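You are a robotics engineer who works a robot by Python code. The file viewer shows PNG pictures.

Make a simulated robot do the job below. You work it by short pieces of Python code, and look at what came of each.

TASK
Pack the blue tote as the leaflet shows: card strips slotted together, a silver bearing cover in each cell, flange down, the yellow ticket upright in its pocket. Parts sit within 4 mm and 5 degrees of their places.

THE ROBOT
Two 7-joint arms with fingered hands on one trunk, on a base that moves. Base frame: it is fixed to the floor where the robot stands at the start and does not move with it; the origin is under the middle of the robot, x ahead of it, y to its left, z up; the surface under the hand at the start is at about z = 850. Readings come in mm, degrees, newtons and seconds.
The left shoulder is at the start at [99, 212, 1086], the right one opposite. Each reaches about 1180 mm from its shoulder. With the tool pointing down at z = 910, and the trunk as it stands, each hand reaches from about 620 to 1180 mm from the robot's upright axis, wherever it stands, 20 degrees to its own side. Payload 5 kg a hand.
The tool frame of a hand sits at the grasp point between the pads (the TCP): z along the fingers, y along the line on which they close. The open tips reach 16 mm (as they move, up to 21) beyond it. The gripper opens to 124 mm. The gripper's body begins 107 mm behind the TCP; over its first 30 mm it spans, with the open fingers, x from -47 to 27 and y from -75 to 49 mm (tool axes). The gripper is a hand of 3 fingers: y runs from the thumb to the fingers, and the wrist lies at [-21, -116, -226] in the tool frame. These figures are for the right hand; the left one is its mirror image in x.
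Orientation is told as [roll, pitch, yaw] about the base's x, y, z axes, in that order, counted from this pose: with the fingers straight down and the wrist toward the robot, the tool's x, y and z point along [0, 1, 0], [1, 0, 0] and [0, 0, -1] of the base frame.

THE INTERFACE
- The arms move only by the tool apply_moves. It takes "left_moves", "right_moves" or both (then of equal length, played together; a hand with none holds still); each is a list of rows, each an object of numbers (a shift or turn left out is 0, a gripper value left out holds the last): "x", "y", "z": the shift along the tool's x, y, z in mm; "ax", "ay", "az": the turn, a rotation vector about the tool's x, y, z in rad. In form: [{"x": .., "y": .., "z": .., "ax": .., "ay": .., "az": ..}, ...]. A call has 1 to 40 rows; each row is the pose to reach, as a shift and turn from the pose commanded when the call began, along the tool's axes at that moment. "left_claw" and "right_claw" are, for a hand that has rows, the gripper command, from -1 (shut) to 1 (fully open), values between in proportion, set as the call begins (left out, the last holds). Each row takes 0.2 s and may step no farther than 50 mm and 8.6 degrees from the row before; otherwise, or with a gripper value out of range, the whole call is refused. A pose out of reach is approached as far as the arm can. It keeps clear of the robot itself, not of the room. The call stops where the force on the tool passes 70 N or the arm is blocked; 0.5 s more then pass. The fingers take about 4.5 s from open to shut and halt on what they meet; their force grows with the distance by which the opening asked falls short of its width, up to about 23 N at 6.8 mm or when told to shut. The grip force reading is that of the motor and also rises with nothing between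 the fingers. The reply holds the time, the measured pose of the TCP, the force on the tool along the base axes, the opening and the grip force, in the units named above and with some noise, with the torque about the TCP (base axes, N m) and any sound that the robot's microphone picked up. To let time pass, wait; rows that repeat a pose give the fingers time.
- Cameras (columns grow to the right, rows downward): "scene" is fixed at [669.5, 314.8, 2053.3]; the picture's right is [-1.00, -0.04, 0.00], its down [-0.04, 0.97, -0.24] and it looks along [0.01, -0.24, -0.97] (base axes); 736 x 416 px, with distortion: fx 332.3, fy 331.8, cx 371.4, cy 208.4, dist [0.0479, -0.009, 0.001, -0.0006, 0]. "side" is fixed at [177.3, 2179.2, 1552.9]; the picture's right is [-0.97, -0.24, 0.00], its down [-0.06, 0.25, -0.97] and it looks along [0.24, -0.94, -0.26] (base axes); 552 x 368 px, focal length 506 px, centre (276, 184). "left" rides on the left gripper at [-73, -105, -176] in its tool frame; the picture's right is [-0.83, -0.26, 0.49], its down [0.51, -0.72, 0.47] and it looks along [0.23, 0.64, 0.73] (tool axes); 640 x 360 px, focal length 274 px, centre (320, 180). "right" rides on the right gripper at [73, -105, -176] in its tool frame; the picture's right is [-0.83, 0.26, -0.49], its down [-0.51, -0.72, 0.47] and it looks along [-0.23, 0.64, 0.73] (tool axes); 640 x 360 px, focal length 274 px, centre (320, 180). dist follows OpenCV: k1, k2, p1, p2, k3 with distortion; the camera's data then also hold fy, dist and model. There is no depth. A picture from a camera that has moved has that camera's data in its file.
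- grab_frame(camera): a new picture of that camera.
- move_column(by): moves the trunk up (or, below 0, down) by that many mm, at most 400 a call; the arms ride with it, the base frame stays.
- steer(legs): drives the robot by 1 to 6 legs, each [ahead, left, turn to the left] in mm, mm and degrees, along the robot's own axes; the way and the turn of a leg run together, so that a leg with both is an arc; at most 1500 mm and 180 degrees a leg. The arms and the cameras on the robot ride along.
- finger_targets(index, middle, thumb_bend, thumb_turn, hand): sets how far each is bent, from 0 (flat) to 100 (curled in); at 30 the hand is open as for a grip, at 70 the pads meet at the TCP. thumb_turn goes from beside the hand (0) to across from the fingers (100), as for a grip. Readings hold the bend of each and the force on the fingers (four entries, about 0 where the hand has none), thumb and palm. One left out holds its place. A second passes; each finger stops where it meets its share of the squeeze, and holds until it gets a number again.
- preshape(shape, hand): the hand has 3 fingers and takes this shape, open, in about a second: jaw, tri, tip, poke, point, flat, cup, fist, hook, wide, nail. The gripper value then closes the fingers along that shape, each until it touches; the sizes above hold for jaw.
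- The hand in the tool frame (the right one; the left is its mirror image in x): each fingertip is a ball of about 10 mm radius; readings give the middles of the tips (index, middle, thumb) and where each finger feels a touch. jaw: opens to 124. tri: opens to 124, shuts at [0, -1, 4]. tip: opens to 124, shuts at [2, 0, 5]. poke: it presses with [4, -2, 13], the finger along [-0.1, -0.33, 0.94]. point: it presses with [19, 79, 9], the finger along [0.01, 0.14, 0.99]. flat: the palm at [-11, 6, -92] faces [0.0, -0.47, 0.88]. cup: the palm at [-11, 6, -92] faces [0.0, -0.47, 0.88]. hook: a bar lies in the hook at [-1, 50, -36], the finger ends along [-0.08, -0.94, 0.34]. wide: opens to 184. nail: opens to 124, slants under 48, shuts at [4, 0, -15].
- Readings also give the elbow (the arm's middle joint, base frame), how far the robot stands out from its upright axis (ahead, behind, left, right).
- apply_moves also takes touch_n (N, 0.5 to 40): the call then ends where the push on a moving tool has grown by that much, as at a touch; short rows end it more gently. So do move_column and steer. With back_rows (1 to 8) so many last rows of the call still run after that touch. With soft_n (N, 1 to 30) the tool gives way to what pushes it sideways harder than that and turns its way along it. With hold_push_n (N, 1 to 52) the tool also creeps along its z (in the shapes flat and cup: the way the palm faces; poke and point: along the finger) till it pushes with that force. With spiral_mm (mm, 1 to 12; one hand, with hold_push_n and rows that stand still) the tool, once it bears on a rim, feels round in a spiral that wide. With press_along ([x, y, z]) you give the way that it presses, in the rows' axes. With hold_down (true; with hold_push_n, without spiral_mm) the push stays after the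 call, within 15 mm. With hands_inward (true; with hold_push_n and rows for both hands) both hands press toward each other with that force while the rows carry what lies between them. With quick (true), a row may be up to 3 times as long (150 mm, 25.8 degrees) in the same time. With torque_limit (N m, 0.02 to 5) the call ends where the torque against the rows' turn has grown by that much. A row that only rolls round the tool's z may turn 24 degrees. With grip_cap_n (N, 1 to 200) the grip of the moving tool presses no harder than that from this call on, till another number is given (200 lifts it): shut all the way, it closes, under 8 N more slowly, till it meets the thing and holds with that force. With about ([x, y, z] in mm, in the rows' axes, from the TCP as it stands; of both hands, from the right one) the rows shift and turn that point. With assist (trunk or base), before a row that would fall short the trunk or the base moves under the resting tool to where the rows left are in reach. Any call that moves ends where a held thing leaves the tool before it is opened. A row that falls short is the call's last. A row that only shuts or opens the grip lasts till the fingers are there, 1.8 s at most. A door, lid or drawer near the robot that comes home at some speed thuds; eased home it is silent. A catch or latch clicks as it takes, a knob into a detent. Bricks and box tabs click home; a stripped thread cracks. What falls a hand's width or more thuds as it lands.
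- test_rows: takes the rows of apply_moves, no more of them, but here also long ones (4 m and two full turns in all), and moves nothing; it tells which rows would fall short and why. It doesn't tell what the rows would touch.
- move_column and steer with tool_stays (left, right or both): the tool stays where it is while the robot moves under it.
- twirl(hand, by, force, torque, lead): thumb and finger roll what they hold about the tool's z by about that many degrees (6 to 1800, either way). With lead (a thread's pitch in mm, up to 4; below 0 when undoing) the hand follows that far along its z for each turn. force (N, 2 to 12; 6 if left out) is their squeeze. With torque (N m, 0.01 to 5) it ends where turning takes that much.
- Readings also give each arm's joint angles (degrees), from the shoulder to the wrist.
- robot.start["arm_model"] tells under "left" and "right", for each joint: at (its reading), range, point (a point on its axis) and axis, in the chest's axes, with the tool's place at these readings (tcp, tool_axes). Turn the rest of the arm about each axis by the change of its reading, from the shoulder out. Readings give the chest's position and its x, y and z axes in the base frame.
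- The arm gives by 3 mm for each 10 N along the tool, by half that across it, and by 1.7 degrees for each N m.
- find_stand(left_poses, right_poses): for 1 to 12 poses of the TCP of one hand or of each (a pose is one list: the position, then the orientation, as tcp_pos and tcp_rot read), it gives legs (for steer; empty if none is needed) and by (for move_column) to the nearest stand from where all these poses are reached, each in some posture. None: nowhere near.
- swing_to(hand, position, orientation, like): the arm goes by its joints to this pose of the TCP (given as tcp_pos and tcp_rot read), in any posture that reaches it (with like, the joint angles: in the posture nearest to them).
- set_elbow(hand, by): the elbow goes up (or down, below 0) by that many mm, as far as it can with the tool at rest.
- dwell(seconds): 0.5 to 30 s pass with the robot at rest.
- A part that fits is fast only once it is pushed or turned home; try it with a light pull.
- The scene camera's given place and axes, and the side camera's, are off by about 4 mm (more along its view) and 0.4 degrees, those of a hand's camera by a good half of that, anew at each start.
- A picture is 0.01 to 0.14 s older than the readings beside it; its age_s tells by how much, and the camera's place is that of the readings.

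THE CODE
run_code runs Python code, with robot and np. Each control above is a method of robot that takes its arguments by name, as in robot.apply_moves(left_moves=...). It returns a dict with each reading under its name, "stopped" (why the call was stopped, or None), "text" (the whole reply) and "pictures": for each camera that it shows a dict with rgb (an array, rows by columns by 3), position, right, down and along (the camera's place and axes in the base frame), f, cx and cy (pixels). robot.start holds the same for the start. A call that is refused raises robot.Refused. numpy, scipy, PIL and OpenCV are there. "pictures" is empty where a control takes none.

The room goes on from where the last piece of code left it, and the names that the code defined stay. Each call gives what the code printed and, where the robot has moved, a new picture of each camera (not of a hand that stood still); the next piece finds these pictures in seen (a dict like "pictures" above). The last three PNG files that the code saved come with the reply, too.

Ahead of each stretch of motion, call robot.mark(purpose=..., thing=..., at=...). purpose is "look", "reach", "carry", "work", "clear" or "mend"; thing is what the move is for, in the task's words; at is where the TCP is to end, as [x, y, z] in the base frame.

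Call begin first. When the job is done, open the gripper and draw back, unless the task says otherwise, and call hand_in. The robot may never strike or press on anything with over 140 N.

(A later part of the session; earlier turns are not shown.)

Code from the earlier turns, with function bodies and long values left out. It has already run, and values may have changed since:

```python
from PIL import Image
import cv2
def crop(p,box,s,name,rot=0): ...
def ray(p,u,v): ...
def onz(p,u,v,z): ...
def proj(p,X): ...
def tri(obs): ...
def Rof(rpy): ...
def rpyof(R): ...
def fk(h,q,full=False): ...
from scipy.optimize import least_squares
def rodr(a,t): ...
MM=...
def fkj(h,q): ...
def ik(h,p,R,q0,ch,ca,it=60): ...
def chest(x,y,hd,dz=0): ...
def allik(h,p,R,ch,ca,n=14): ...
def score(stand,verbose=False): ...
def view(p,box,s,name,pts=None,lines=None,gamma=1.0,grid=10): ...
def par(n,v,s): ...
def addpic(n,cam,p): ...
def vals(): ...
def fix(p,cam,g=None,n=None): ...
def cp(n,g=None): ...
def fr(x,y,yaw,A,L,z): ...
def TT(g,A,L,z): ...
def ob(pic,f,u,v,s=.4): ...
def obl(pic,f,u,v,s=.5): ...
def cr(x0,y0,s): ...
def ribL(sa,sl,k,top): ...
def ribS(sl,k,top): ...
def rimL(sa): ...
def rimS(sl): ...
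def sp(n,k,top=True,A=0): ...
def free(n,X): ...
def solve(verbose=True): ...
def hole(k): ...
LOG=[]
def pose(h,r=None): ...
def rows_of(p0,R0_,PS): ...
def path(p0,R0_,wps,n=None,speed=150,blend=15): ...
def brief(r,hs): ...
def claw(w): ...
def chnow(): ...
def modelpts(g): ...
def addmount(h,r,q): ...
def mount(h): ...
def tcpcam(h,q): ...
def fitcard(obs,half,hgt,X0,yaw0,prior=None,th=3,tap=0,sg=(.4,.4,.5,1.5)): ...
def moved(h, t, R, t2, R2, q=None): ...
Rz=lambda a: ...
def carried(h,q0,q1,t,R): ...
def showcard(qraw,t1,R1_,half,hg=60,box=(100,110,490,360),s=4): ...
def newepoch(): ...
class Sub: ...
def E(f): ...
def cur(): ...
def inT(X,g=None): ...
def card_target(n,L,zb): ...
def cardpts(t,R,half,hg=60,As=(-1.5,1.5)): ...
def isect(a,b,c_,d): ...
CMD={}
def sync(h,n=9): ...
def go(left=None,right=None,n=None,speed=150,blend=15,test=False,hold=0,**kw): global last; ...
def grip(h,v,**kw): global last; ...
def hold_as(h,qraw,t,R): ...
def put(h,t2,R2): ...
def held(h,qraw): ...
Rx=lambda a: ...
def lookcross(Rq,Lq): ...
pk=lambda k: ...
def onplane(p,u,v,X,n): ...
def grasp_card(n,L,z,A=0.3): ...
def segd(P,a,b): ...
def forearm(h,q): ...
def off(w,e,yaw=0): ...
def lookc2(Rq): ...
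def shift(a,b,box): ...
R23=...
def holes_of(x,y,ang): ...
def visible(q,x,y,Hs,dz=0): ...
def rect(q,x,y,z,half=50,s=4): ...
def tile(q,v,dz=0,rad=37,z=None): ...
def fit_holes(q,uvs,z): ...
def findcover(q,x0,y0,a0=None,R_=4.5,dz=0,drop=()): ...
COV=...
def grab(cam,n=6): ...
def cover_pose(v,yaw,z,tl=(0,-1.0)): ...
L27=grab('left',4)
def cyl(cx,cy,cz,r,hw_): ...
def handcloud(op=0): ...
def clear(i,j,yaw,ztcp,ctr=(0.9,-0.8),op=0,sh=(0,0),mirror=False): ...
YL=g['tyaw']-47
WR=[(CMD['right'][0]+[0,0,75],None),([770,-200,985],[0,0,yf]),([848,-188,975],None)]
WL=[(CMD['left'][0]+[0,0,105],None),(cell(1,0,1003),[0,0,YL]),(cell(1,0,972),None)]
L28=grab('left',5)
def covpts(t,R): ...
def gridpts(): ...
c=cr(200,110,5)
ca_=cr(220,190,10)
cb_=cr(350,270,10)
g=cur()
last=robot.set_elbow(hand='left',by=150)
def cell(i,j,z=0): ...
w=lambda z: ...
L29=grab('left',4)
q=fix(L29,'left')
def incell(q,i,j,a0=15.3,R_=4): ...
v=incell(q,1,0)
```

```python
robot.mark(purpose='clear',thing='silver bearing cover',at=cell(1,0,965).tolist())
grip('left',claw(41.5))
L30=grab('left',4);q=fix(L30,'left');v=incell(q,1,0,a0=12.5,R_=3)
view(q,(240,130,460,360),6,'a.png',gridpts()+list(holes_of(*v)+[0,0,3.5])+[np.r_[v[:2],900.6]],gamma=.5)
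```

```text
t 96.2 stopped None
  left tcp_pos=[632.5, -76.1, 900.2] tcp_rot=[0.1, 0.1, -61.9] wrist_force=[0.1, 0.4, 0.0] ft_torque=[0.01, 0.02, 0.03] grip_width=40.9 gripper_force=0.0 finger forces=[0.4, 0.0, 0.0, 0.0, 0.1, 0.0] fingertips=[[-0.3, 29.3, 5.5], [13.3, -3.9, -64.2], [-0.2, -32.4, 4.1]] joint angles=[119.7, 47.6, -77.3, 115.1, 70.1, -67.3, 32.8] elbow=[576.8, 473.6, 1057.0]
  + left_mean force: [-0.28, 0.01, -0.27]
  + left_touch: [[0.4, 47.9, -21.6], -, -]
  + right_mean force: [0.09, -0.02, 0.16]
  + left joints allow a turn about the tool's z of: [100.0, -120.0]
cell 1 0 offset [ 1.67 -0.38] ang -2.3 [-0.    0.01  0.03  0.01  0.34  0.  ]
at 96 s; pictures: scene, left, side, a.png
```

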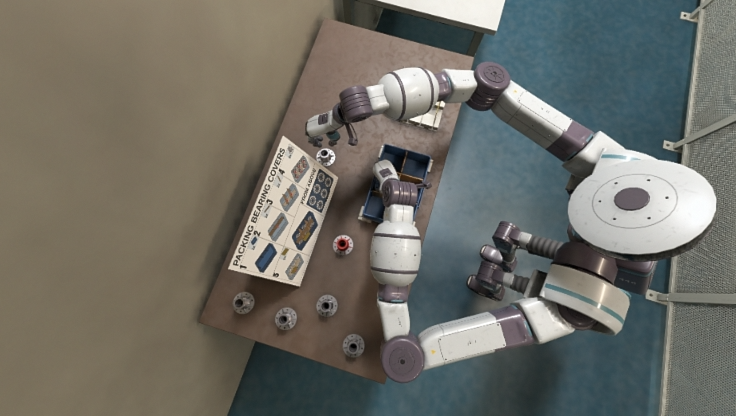

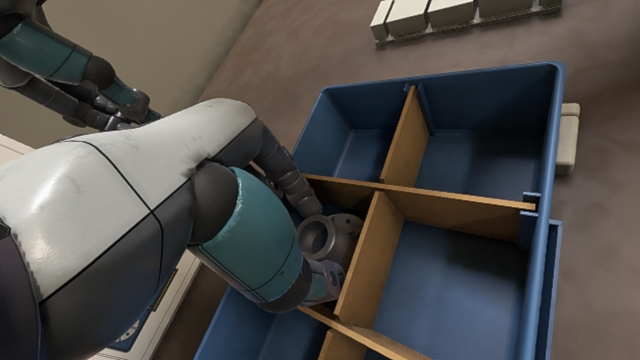

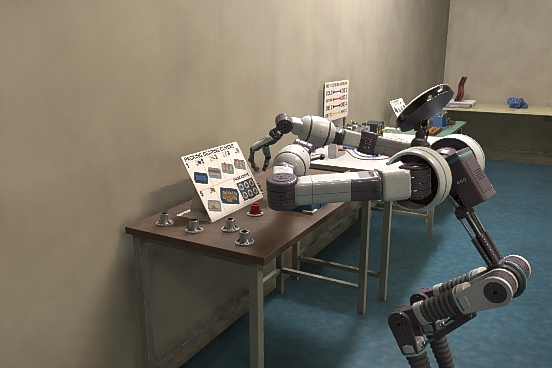

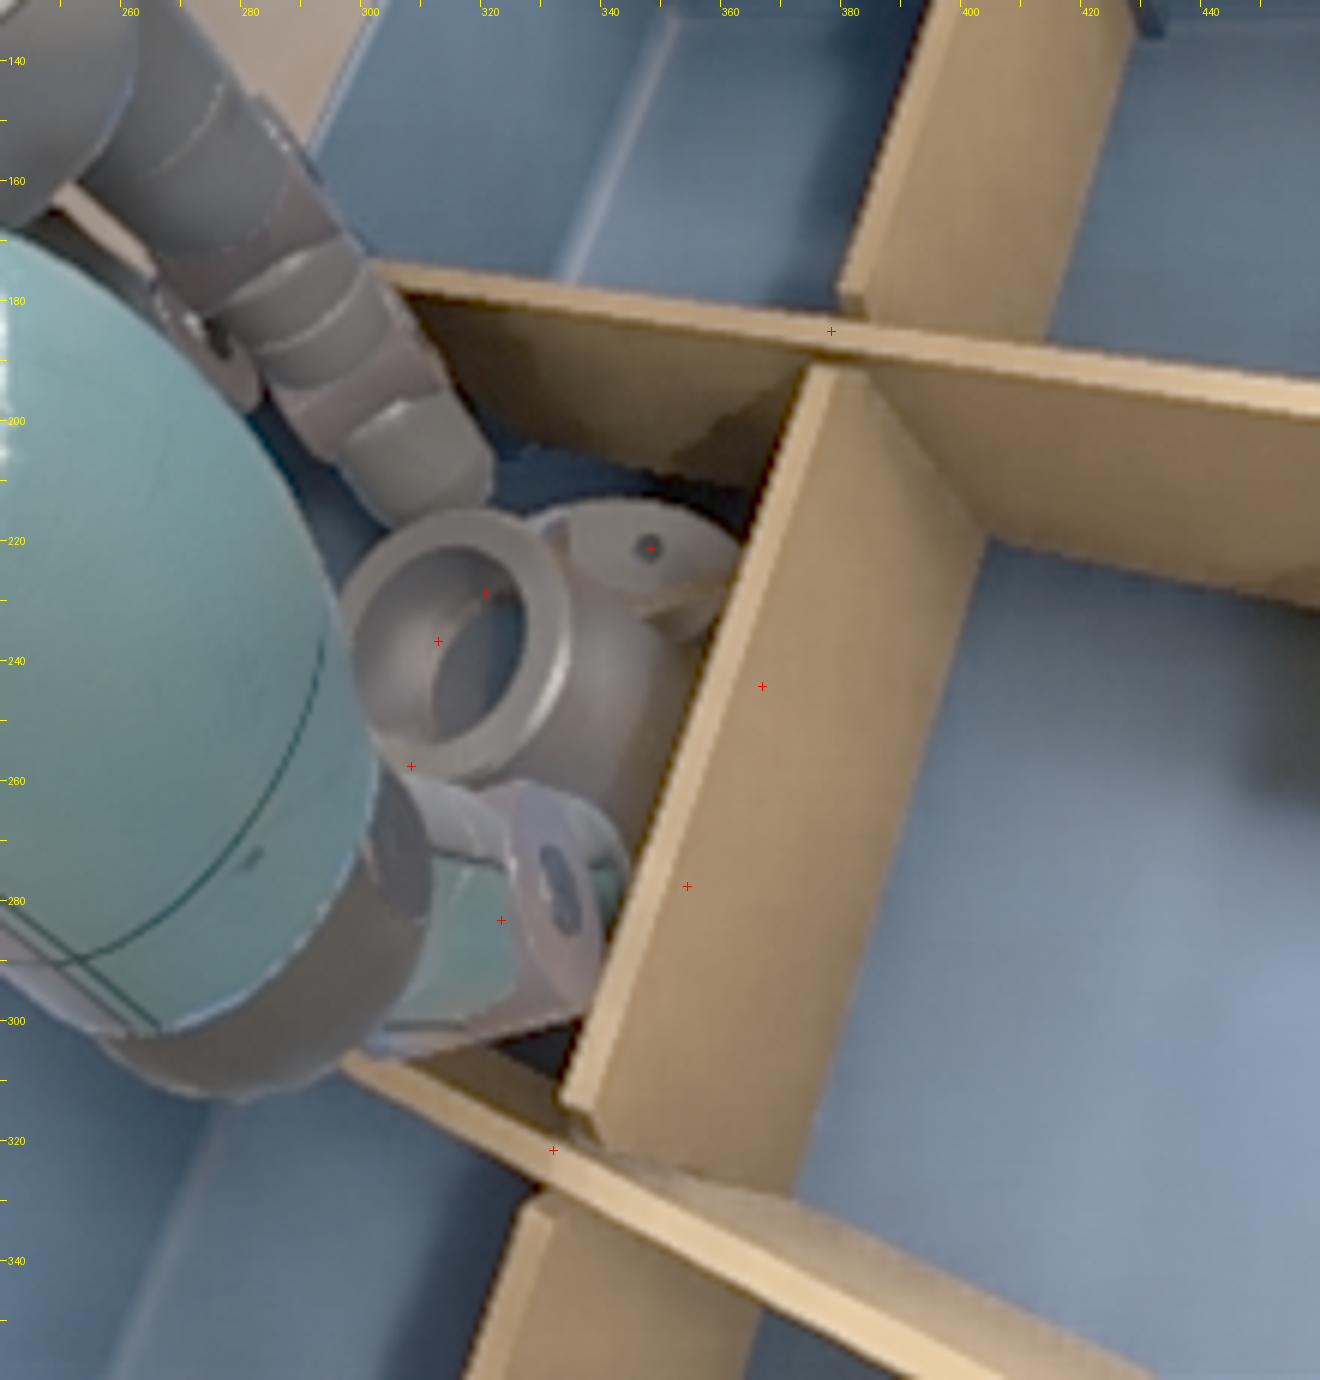

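```python
def simq(h,q0,p0,R0_,wps,n=60,wt=None):
    ch,ca=chnow();q=np.array(q0,float);lo,hi=MM[h]['rg'].T;els=[];Wt=np.diag(np.ones(7) if wt is None else wt)
    for p,R in path(p0,R0_,wps,n):
        for k in range(3):
            P_,Rr,J,pts=fkj(h,q);e=np.r_[ca.T@(p-ch)-P_,300*cv2.Rodrigues(ca.T@R@Rr.T)[0].ravel()]
            q=np.clip(q+np.degrees(Wt@J.T@np.linalg.solve(J@Wt@J.T+10*np.eye(6),e)),lo,hi)
        els.append(ch+ca@pts[3])
    return q,np.array(els),np.linalg.norm(e)
qq,els,e_=simq('left',[79.2,112.1,-49.0,131.0,83.2,-42.7,27.5],np.array([634.5,392,895.]),Rof([0,0,-30.6]),[([634.5,392,1000],None),(cell(1,0,1003),[0,0,YL]),(cell(1,0,972),None)]);print('check',qq,els[-1])
ye=YL+(43.2-15.3)
qq,els,e_=simq('left',last['left_joint angles'],*CMD['left'],[(cell(1,0,975),None),([715,480,975],[0,0,ye]),([720,490,895],None)]);print('to e',qq,els[::10].round(),els[-1])
q2,els,e_=simq('left',qq,np.array([720,490,895.]),Rof([0,0,ye]),[([720,490,1000],None),(cell(1,-1,1000),[0,0,YL]),(cell(1,-1,899),None)]);print('back',q2,els[::10].round(),els[-1])
R30=grab('right',4);vf,s_=findcover(fix(R30,'right'),*COV['f']);print(vf,s_)
robot.mark(purpose='reach',thing='silver bearing cover',at=[863,-181,896])
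last=robot.preshape(shape='tip',hand='right');LOG.append(last);brief(last,['right'])
```

```text
check [101.1   35.78 -43.17 113.92  63.97 -92.97  24.4 ] [574.43 399.58 941.61]
to e [118.28 104.56 -79.82 112.88  92.77 -54.64   0.09] [[ 578.  475. 1057.]
 [ 581.  471. 1085.]
 [ 522.  592. 1089.]
 [ 418.  704. 1093.]
 [ 311.  767. 1101.]
 [ 253.  787. 1105.]] [ 249.06  787.98 1106.07]
back [120.03  36.74 -78.01 110.22  65.87 -69.78  38.65] [[ 249.  788. 1106.]
 [ 259.  785. 1105.]
 [ 344.  751. 1100.]
 [ 475.  652. 1095.]
 [ 574.  490. 1098.]
 [ 600.  381. 1079.]] [ 598.17  386.41 1052.64]
[ 861.72 -181.67   40.29] [ 0.49  0.63  0.72  0.85  0.   -0.  ]
t 97.1 stopped None
  right tcp_pos=[848.8, -186.5, 975.9] tcp_rot=[-0.1, 0.1, -2.3] wrist_force=[0.3, 0.2, -0.2] ft_torque=[0.02, 0.05, -0.01] grip_width=112.1 gripper_force=0.1 finger forces=[0.0, 0.0, 0.0, 0.1, 0.0, 0.0] fingertips=[[-0.3, 70.2, 3.5], [-13.8, -4.8, -52.1], [-0.6, -71.4, 3.3]] joint angles=[126.2, 15.6, -74.3, 65.8, 67.0, -71.0, 27.0] elbow=[327.3, -344.7, 1098.5]
at 97 s; pictures: scene, right, side
```

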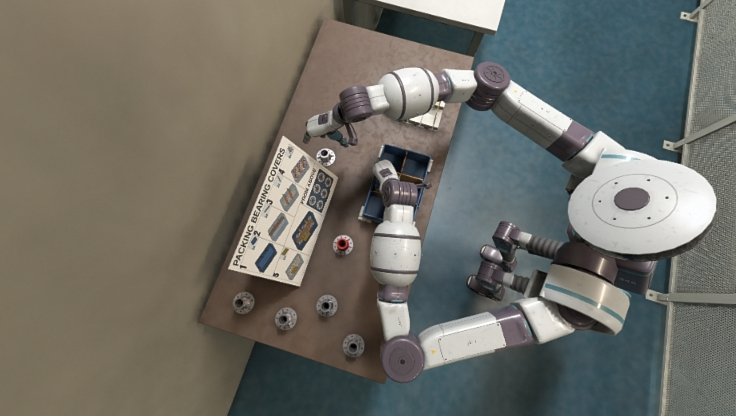

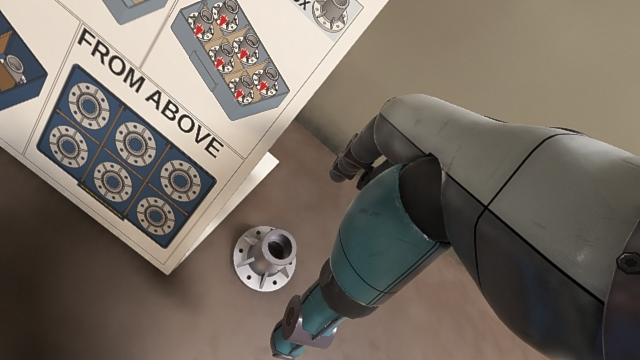

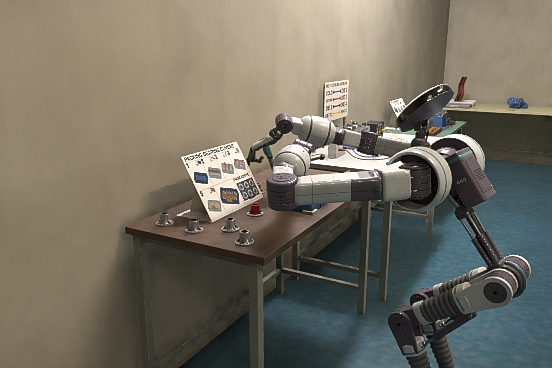

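```python
COV['f']=[862.4,-181.4,40.5];COV['e']=[720.2,489.5,43.2]
YL=g['tyaw']-46.5;YR=g['tyaw']+46.5;A0=g['tyaw']+30
ye=YL+(43.2-A0);yf=YR+(40.5-A0)-60
robot.mark(purpose='reach',thing='silver bearing cover',at=[720,490,896])
p_=CMD['left'][0]
go(left=[(p_+Rz(g['tyaw'])@[-1,1,75],None),cover_pose(COV['e'],ye,975),cover_pose(COV['e'],ye,940)],right=[cover_pose(COV['f'],yf,935)],n=20,blend=14,right_claw=claw(56))
def look_cover(h,n,R_=4.5):
    Q=grab(h,4);q=fix(Q,h);p,R=tcpcam(h,Q);v,s_=findcover(q,*COV[n],R_=R_)
    print(h,n,v,s_,'in tool',R.T@(np.r_[v[:2],897.1]-p),'cam-cmd',p-CMD[h][0]);return Q,v,tile(q,v,rad=36.5)
Le,ve,t1=look_cover('left','e');Rf,vf,t2=look_cover('right','f');addmount('left',last,Le);addmount('right',last,Rf)
SC=grab('scene',6);qs=fix(SC,'scene')
def tote_top(q,z,name=None,s=4,dxy=(0,0)):
    A,L=np.meshgrid(np.arange(110,-110,-1/s)-.5/s,np.arange(155,-155,-1/s)-.5/s,indexing='ij')
    X=np.c_[A.ravel(),L.ravel(),np.zeros(A.size)]@Rz(g['tyaw']).T+[g['tx']+dxy[0],g['ty']+dxy[1],z]
    uv=proj(q,X).reshape(A.shape+(2,)).astype(np.float32)-.5
    im=(255*(cv2.remap(q['f32'].astype(np.float32),uv[...,0],uv[...,1],cv2.INTER_CUBIC).clip(0,255)/255)**.55).astype(np.uint8)
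    for i in(1,-1):
        for j in(1,0,-1): cv2.drawMarker(im,(int((155-j*91.4)*s),int((110-i*43.8)*s)),(255,0,0),cv2.MARKER_CROSS,8*s,1)
    if name:Image.fromarray(im).save(name)
    return im
Image.fromarray(np.hstack([t1,t2])).save('a.png');_=tote_top(qs,900.6,'b.png')
```

```text
t 101.6 stopped None
  left tcp_pos=[721.2, 490.6, 939.2] tcp_rot=[0.1, 0.1, -33.3] wrist_force=[0.7, -0.6, -0.7] ft_torque=[-0.01, 0.02, 0.04] grip_width=40.9 gripper_force=0.0 finger forces=[0.1, 0.0, 0.0, 0.0, 0.1, 0.0] fingertips=[[-0.3, 29.3, 5.5], [12.6, -4.9, -57.6], [-0.2, -32.4, 4.1]] joint angles=[118.8, 103.9, -74.5, 112.0, 94.3, -60.2, 0.8] elbow=[255.2, 784.9, 1109.0]
  right tcp_pos=[863.9, -179.6, 936.5] tcp_rot=[-0.1, 0.1, -2.8] wrist_force=[-0.4, 0.5, 0.3] ft_torque=[0.01, -0.03, 0.02] grip_width=55.7 gripper_force=0.1 finger forces=[0.0, 0.1, 0.1, 0.0, 0.0, 0.0] fingertips=[[0.2, 38.1, 5.2], [-12.8, -4.1, -57.1], [0.0, -38.6, 4.1]] joint angles=[123.8, 13.8, -75.1, 63.4, 65.0, -68.5, 27.2] elbow=[334.4, -332.9, 1074.8]
  + left joints allow a turn about the tool's z of: [110.0, -90.0]
  + right joints allow a turn about the tool's z of: [90.0, -60.0]
  err [ 0.16  1.65 -0.8 ] [ 0.14  0.03 -0.  ]
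  err [0.5  1.85 1.5 ] [-0.09  0.1   0.2 ]
left e [719.12 489.44  43.96] [-0.    0.47  0.72  0.68  0.5   0.  ] in tool [-2.68 -2.1  42.6 ] cam-cmd [ 1.35  1.48 -0.3 ]
right f [ 861.41 -180.02   40.19] [ 0.63  0.75  0.96  0.15  0.   -0.  ] in tool [-0.54 -2.19 38.67] cam-cmd [0.27 1.85 0.77]
at 102 s; pictures: scene, right, left, side, a.png, b.png
```

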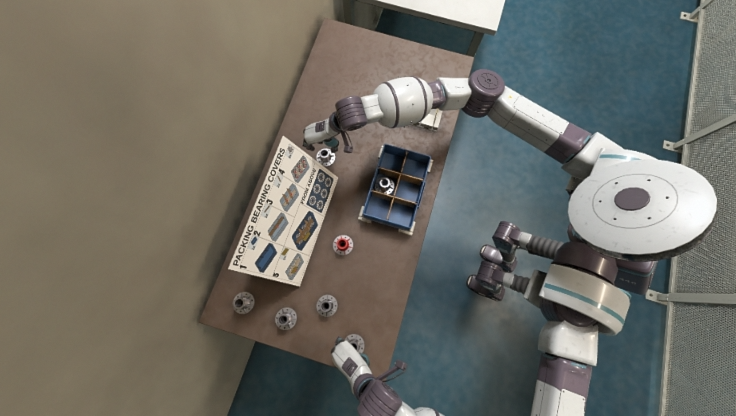

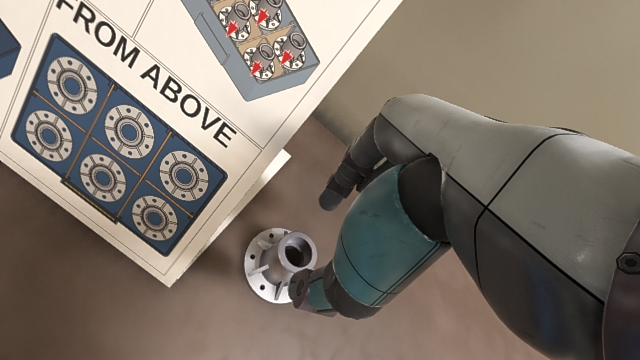

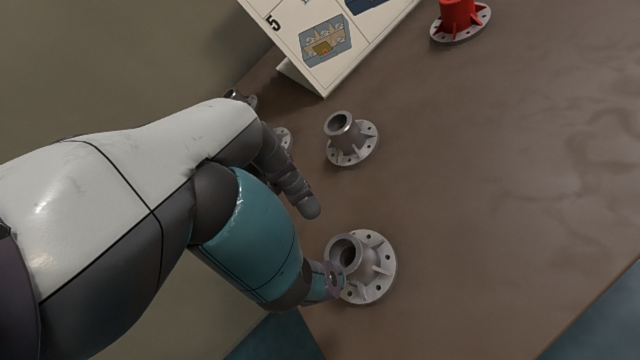

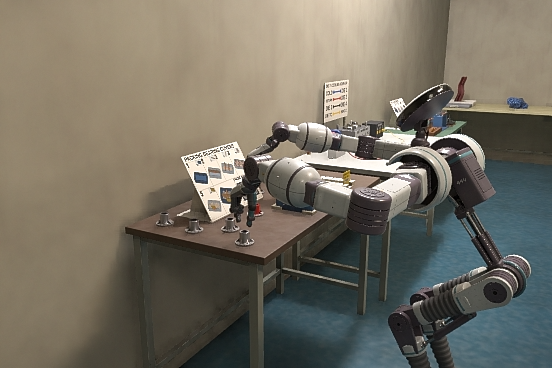

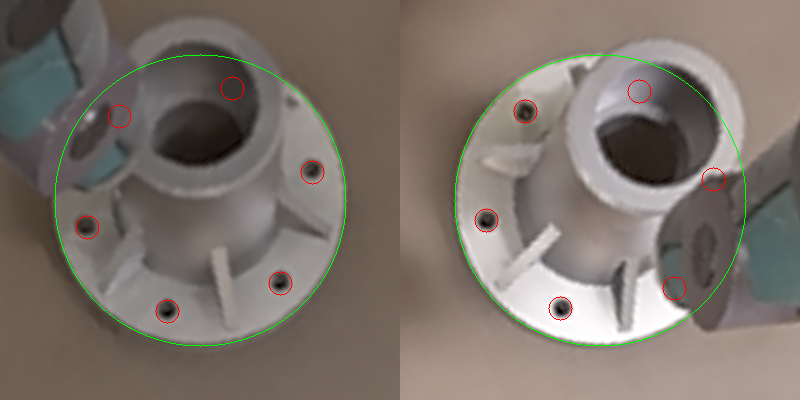

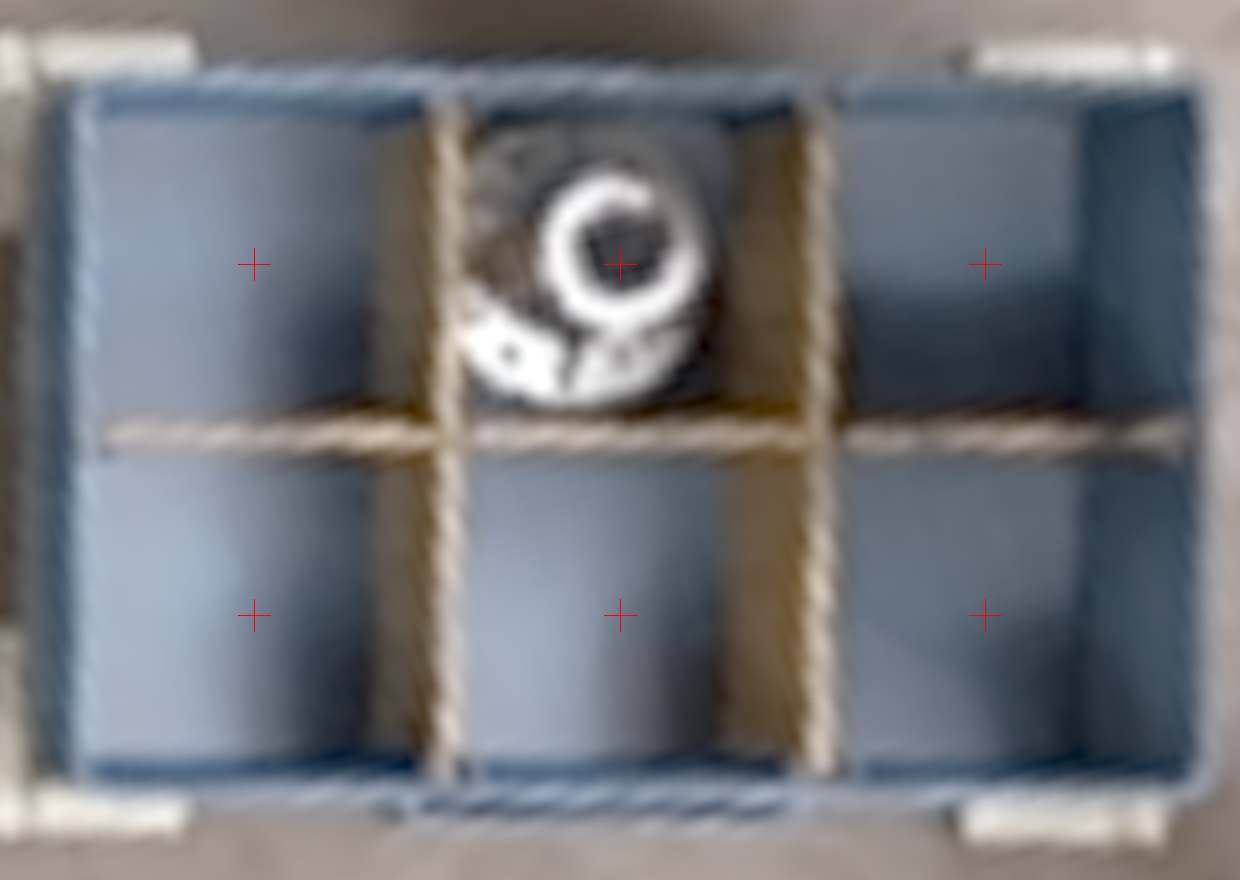

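```python
def grasp_target(h,Q,v,z=895.6,tl=(0,-0.8)):
    p,R=tcpcam(h,Q);pc,Rc=CMD[h];tgt=np.r_[v[:2],z]-R@[tl[0],tl[1],0];d=tgt-p;d[2]=z-(p[2]+pose(h)[0][2])/2
    return pc+d,Rc
wl=grasp_target('left',Le,ve);wr=grasp_target('right',Rf,vf,tl=(0.3,-0.5))
go(left=[(wl[0]+[0,0,25],wl[1]),wl],right=[(wr[0]+[0,0,22],wr[1]),wr],n=8,blend=3,left_claw=claw(54))
Le2,ve2,t1=look_cover('left','e');Rf2,vf2,t2=look_cover('right','f')
ok=all(np.linalg.norm(v[:2]-tcpcam(h,Q)[0][:2])<3.5 for h,Q,v in[('left',Le2,ve2),('right',Rf2,vf2)])
if ok:
    last=robot.apply_moves(left_moves=[{}],right_moves=[{}],left_claw=-1,right_claw=-1,grip_cap_n=10);LOG.append(last);brief(last,['left','right'])
    Le2,ve2,t1=look_cover('left','e');Rf2,vf2,t2=look_cover('right','f')
Image.fromarray(np.hstack([t1,t2])).save('a.png')
view(Rf,(0,20,240,260),5,'b.png')
```

```text
t 103.6 stopped None
  left tcp_pos=[719.2, 487.8, 897.2] tcp_rot=[0.1, 0.1, -33.4] wrist_force=[0.0, -0.1, -0.7] ft_torque=[-0.02, 0.01, 0.02] grip_width=53.0 gripper_force=0.0 finger forces=[0.1, 0.0, 0.0, 0.0, 0.0, 0.0] fingertips=[[0.4, 35.6, 5.2], [12.6, -4.9, -57.6], [-0.4, -37.8, 3.9]] joint angles=[117.7, 104.5, -79.1, 113.3, 92.3, -54.8, 1.2] elbow=[248.8, 787.6, 1104.9]
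  right tcp_pos=[864.3, -180.6, 896.1] tcp_rot=[-0.1, 0.1, -2.8] wrist_force=[-0.1, 0.3, 0.3] ft_torque=[0.0, 0.01, -0.01] grip_width=55.7 gripper_force=0.1 finger forces=[0.0, 0.0, 0.1, 0.0, 0.0, 0.0] fingertips=[[0.2, 38.1, 5.2], [-12.8, -4.1, -57.1], [0.0, -38.6, 4.1]] joint angles=[120.9, 14.3, -75.5, 64.3, 62.9, -66.5, 28.1] elbow=[329.4, -334.1, 1053.8]
  + left joints allow a turn about the tool's z of: [120.0, -100.0]
  + right joints allow a turn about the tool's z of: [90.0, -60.0]
  err [0.73 0.27 1.06] [ 0.14  0.03 -0.1 ]
  err [2.64 1.62 1.64] [-0.09  0.1   0.2 ]
left e [718.55 488.23  44.51] [-0.   -0.02  0.51  0.56  0.55 -0.  ] in tool [ 0.43 -1.31 -1.15] cam-cmd [ 0.93 -0.37 -0.2 ]
right f [ 861.58 -181.28   40.72] [ 0.49  0.74  0.82  0.01 -0.   -0.  ] in tool [-0.77 -1.36 -0.76] cam-cmd [1.32 1.64 1.88]
t 105.5 stopped None
  left tcp_pos=[719.1, 487.7, 897.3] tcp_rot=[0.0, 0.1, -33.4] wrist_force=[0.2, 0.1, -0.1] ft_torque=[0.02, 0.02, -0.01] grip_width=30.9 gripper_force=9.6 finger forces=[8.6, 0.1, 0.1, 0.0, 8.3, 0.0] fingertips=[[-0.9, 24.8, 5.7], [12.4, -4.3, -66.7], [0.2, -27.1, 2.7]] joint angles=[117.7, 104.6, -79.1, 113.3, 92.3, -54.8, 1.1] elbow=[248.8, 787.6, 1104.9]
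  right tcp_pos=[864.3, -180.7, 895.6] tcp_rot=[-0.1, 0.1, -2.8] wrist_force=[0.2, 0.3, -0.9] ft_torque=[0.0, -0.02, 0.01] grip_width=33.1 gripper_force=10.0 finger forces=[8.0, 0.0, 0.1, 0.0, 8.1, 0.1] fingertips=[[2.4, 24.9, 5.2], [-13.4, -5.0, -65.1], [0.7, -26.8, 2.6]] joint angles=[120.9, 14.3, -75.5, 64.3, 62.9, -66.5, 28.1] elbow=[329.4, -334.1, 1053.8]
  + left_mean force: [-0.13, -0.08, 0.28]
  + left_touch: [[-1.5, 17.5, 5.5], -, [0.9, -18.9, 3.4]]
  + right_mean force: [-0.12, -0.1, -0.02]
  + right_touch: [[1.7, 16.9, 4.8], -, [1.5, -18.6, 2.6]]
  + left joints allow a turn about the tool's z of: [120.0, -100.0]
  + right joints allow a turn about the tool's z of: [90.0, -60.0]
left e [718.43 488.81  43.48] [-0.    0.02  0.53  0.61  0.51 -0.  ] in tool [ 1.05 -1.6  -1.16] cam-cmd [ 0.71 -0.46 -0.21]
right f [ 860.63 -181.25   41.11] [ 0.54  0.58  0.78  0.01  0.   -0.  ] in tool [-0.7  -2.26 -1.3 ] cam-cmd [1.26 1.56 1.34]
at 106 s; pictures: scene, right, left, side, a.png, b.png
```

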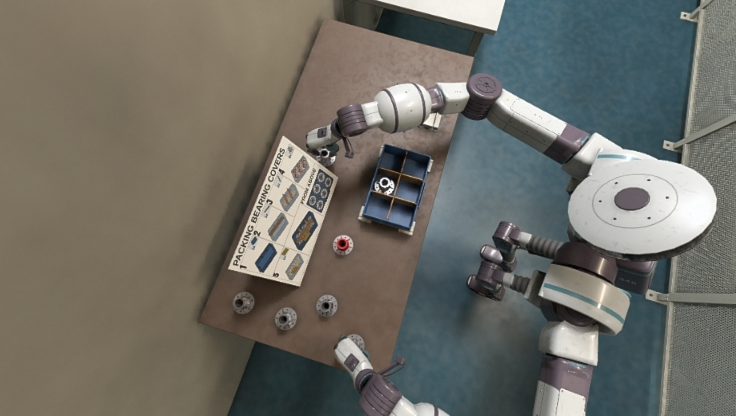

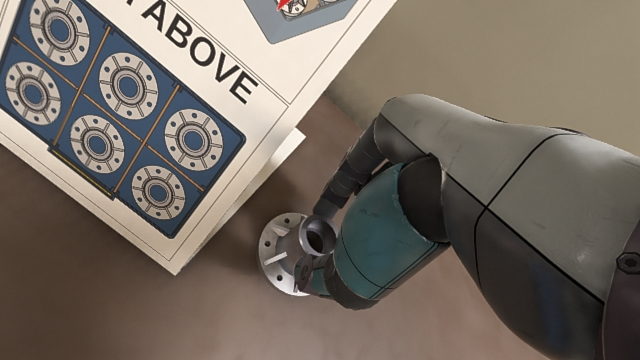

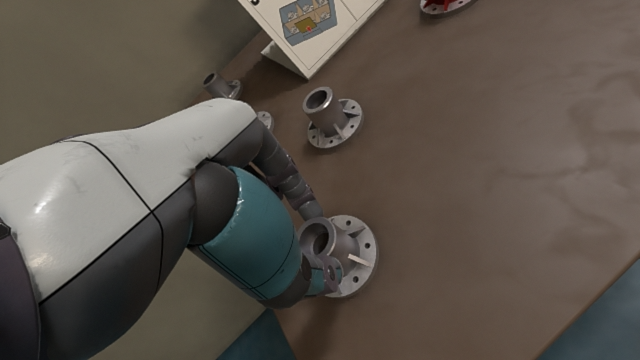

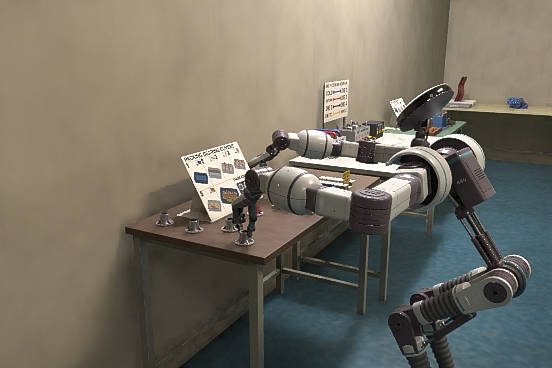

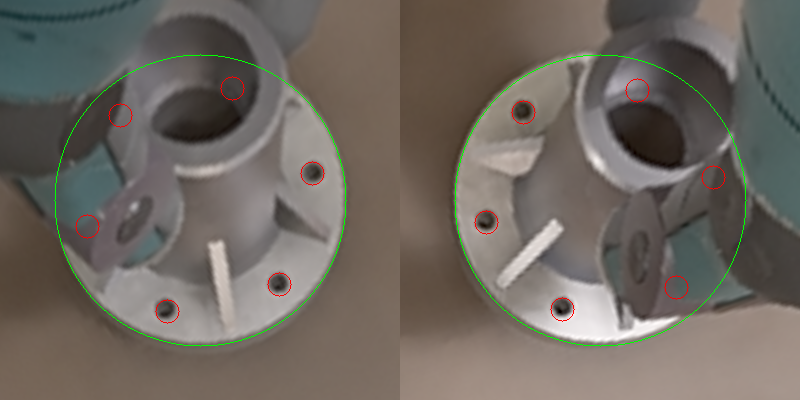

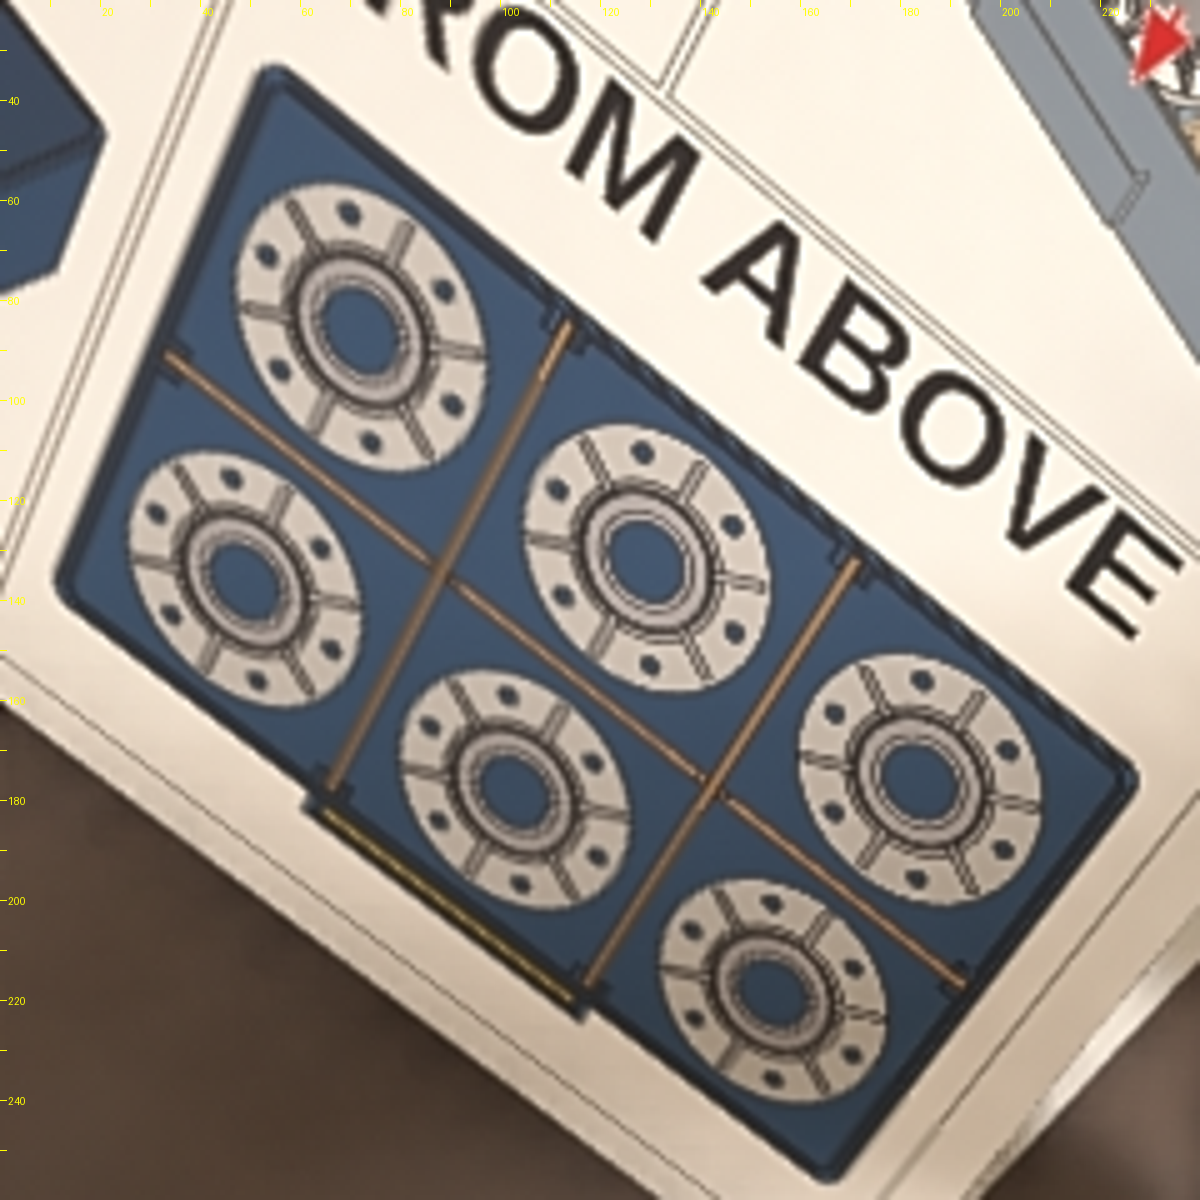

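```python
HP={(1,1):[(349,213),(443,290),(453,405),(371,442),(279,370),(267,255)],(1,0):[(643,452),(732,525),(735,632),(650,665),(562,596),(557,489)],(1,-1):[(922,680),(1008,750),(1004,850),(917,879),(834,813),(834,713)],(-1,1):[(232,478),(321,548),(332,650),(257,680),(170,613),(157,513)],(-1,0):[(508,695),(593,763),(598,857),(520,885),(438,821),(430,726)],(-1,-1):[(772,903),(853,967),(852,1055),(773,1079),(695,1018),(693,930)]}
def hres(x,ret=False):
    src=[];dst=[]
    for (i,j),hs in HP.items():
        for k,uv in enumerate(hs):
            a=np.radians(30-60*k);src.append([i*x[0]+x[2]*np.cos(a),j*x[1]+x[2]*np.sin(a)]);dst.append(uv)
    src+=[[0,45.7],[0,-45.7]]*3;dst+=[(441,573),(713,786)]*3
    Hm,_=cv2.findHomography(np.array(src),np.array(dst,float))
    if ret:return Hm
    return (cv2.perspectiveTransform(np.array([src]),Hm)[0]-dst).ravel()
s=least_squares(hres,[44,91.5,29],diff_step=1e-3);print('leaflet A,L,hole r',s.x,s.fun.std())
print('ticket ends',cv2.perspectiveTransform(np.array([[(320,807),(579,1006),(55,593),(1141,778)]],float),np.linalg.inv(hres(s.x,True))))
CA_,CL_=s.x[0],s.x[1]
def cell(i,j,z=0): return TT(g,i*CA_,j*CL_,z)
TL={}
def intool(h,Q,v):
    p,R=tcpcam(h,Q);return (R.T@(np.r_[v[:2],856.5]-p))
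TL['right']=intool('right',Rf2,vf2);TL['left']=intool('left',Le2,ve2);print(TL)
w=lambda z:cover_pose(cell(1,1),YR,z,TL['right'])
p_=CMD['right'][0]
WR=[(p_+[-8,0,60],None),([760,-160,1000],None),w(1003),w(918)]
q2,els,e_=simq('right',last['right_joint angles'],*CMD['right'],WR+[w(899)]);print(q2,els[::10].round(),els[-1],e_)
w_,e2,el=forearm('right',q2);print('ticket to forearm',[segd(sp('k',k)(g),w_,e2) for k in(1,0,-1)],[np.linalg.norm(sp('k',k)(g)-el) for k in(1,0,-1)])
go(right=WR+[w(899)],n=25,test=True)
```

```text
leaflet A,L,hole r [43.83 91.67 29.08] 0.5256434096339753
ticket ends [[[ -91.92   45.75]
  [ -92.17  -47.05]
  [ -88.63  137.78]
  [  88.15 -138.77]]]
{'right': array([-0.59, -2.29, 39.3 ]), 'left': array([ 0.97, -1.51, 39.44])}
[116.69  22.57 -74.26 103.35  70.42 -69.23  22.55] [[ 330. -338. 1053.]
 [ 329. -342. 1074.]
 [ 292. -386. 1093.]
 [ 281. -397. 1090.]
 [ 294. -384. 1082.]
 [ 289. -386. 1039.]] [ 285.14 -387.22 1023.7 ] 1.5290289108953884e-08
ticket to forearm [(np.float64(134.27929789824728), np.float64(0.7706294306639493)), (np.float64(136.05482452459339), np.float64(0.8652822293444725)), (np.float64(140.48732878547403), np.float64(0.9599350280249956))] [np.float64(193.42370866824126), np.float64(178.02717108845698), np.float64(173.3023057699724)]
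every row is in reach
right fingertips at the last pose, as now bent (base frame): [[676.0, 32.0, 895.0], [660.0, 4.0, 965.0], [634.0, 4.0, 897.0]]
at 106 s; pictures: scene, side
```

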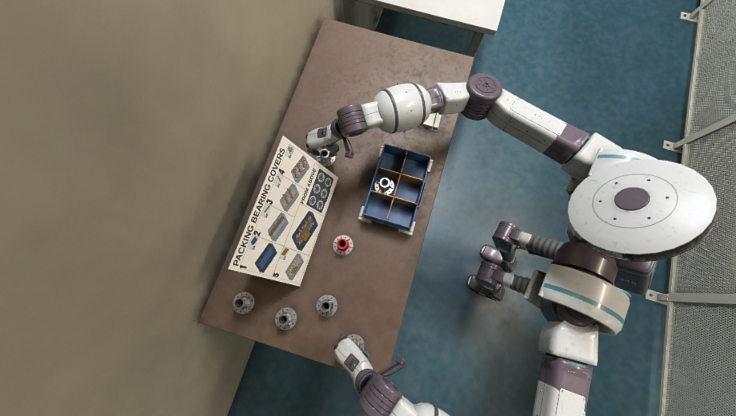

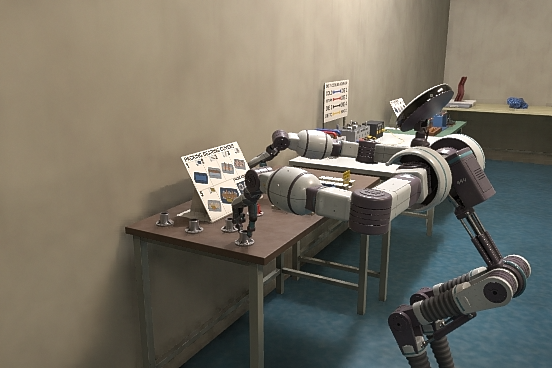

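```python
WR=[(p_+[-8,0,60],None),([760,-160,1005],None),w(1012),w(915)]
robot.mark(purpose='carry',thing='silver bearing cover',at=w(899)[0].tolist())
go(right=WR,n=24,blend=13)
def check_place(h,i,j,box,s=4):
    Q=grab(h,4);addmount(h,last,Q);p,R=tcpcam(h,Q);p2,R2_=pose(h)
    o1=inT(p+R@TL[h])-inT(cell(i,j));o2=inT(p2+R2_@TL[h])-inT(cell(i,j));print('offset by cam pose',o1,'by reading',o2)
    view(fix(Q,h),box,s,'a.png',modelpts(g)[23:]+gridpts()+[p+R@(TL[h]-[0,0,40.6])]+[cell(a,b,900.6) for a in(1,-1) for b in(1,0,-1) if (a,b)!=(i,j)],gamma=.55)
    return Q,(o1+o2)[:2]/2
Rq,o_=check_place('right',1,1,(110,100,440,360),5)
```

```text
t 110.7 stopped None
  right tcp_pos=[659.3, 18.4, 916.6] tcp_rot=[0.1, -0.1, 31.9] wrist_force=[-0.4, 0.5, -0.6] ft_torque=[0.02, -0.01, 0.0] grip_width=32.0 gripper_force=9.8 finger forces=[8.0, 0.0, 0.1, 0.0, 8.0, 0.0] fingertips=[[1.7, 25.1, 5.1], [-13.1, -3.3, -71.2], [1.2, -26.3, 3.3]] joint angles=[118.7, 22.3, -74.3, 102.6, 72.4, -69.5, 22.4] elbow=[287.4, -386.4, 1036.6]
  + left_touch: [[-1.0, 18.8, 4.8], -, [1.6, -18.4, 3.8]]
  + right_touch: [[1.9, 17.3, 4.6], -, [1.2, -19.0, 2.5]]
  + right joints allow a turn about the tool's z of: [160.0, -180.0]
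  err [3.21 1.52 1.6 ] [ 0.14 -0.03 -0.03]
offset by cam pose [  1.52   0.82 877.34] by reading [  2.72   2.38 877.29]
at 111 s; pictures: scene, right, side, a.png
```

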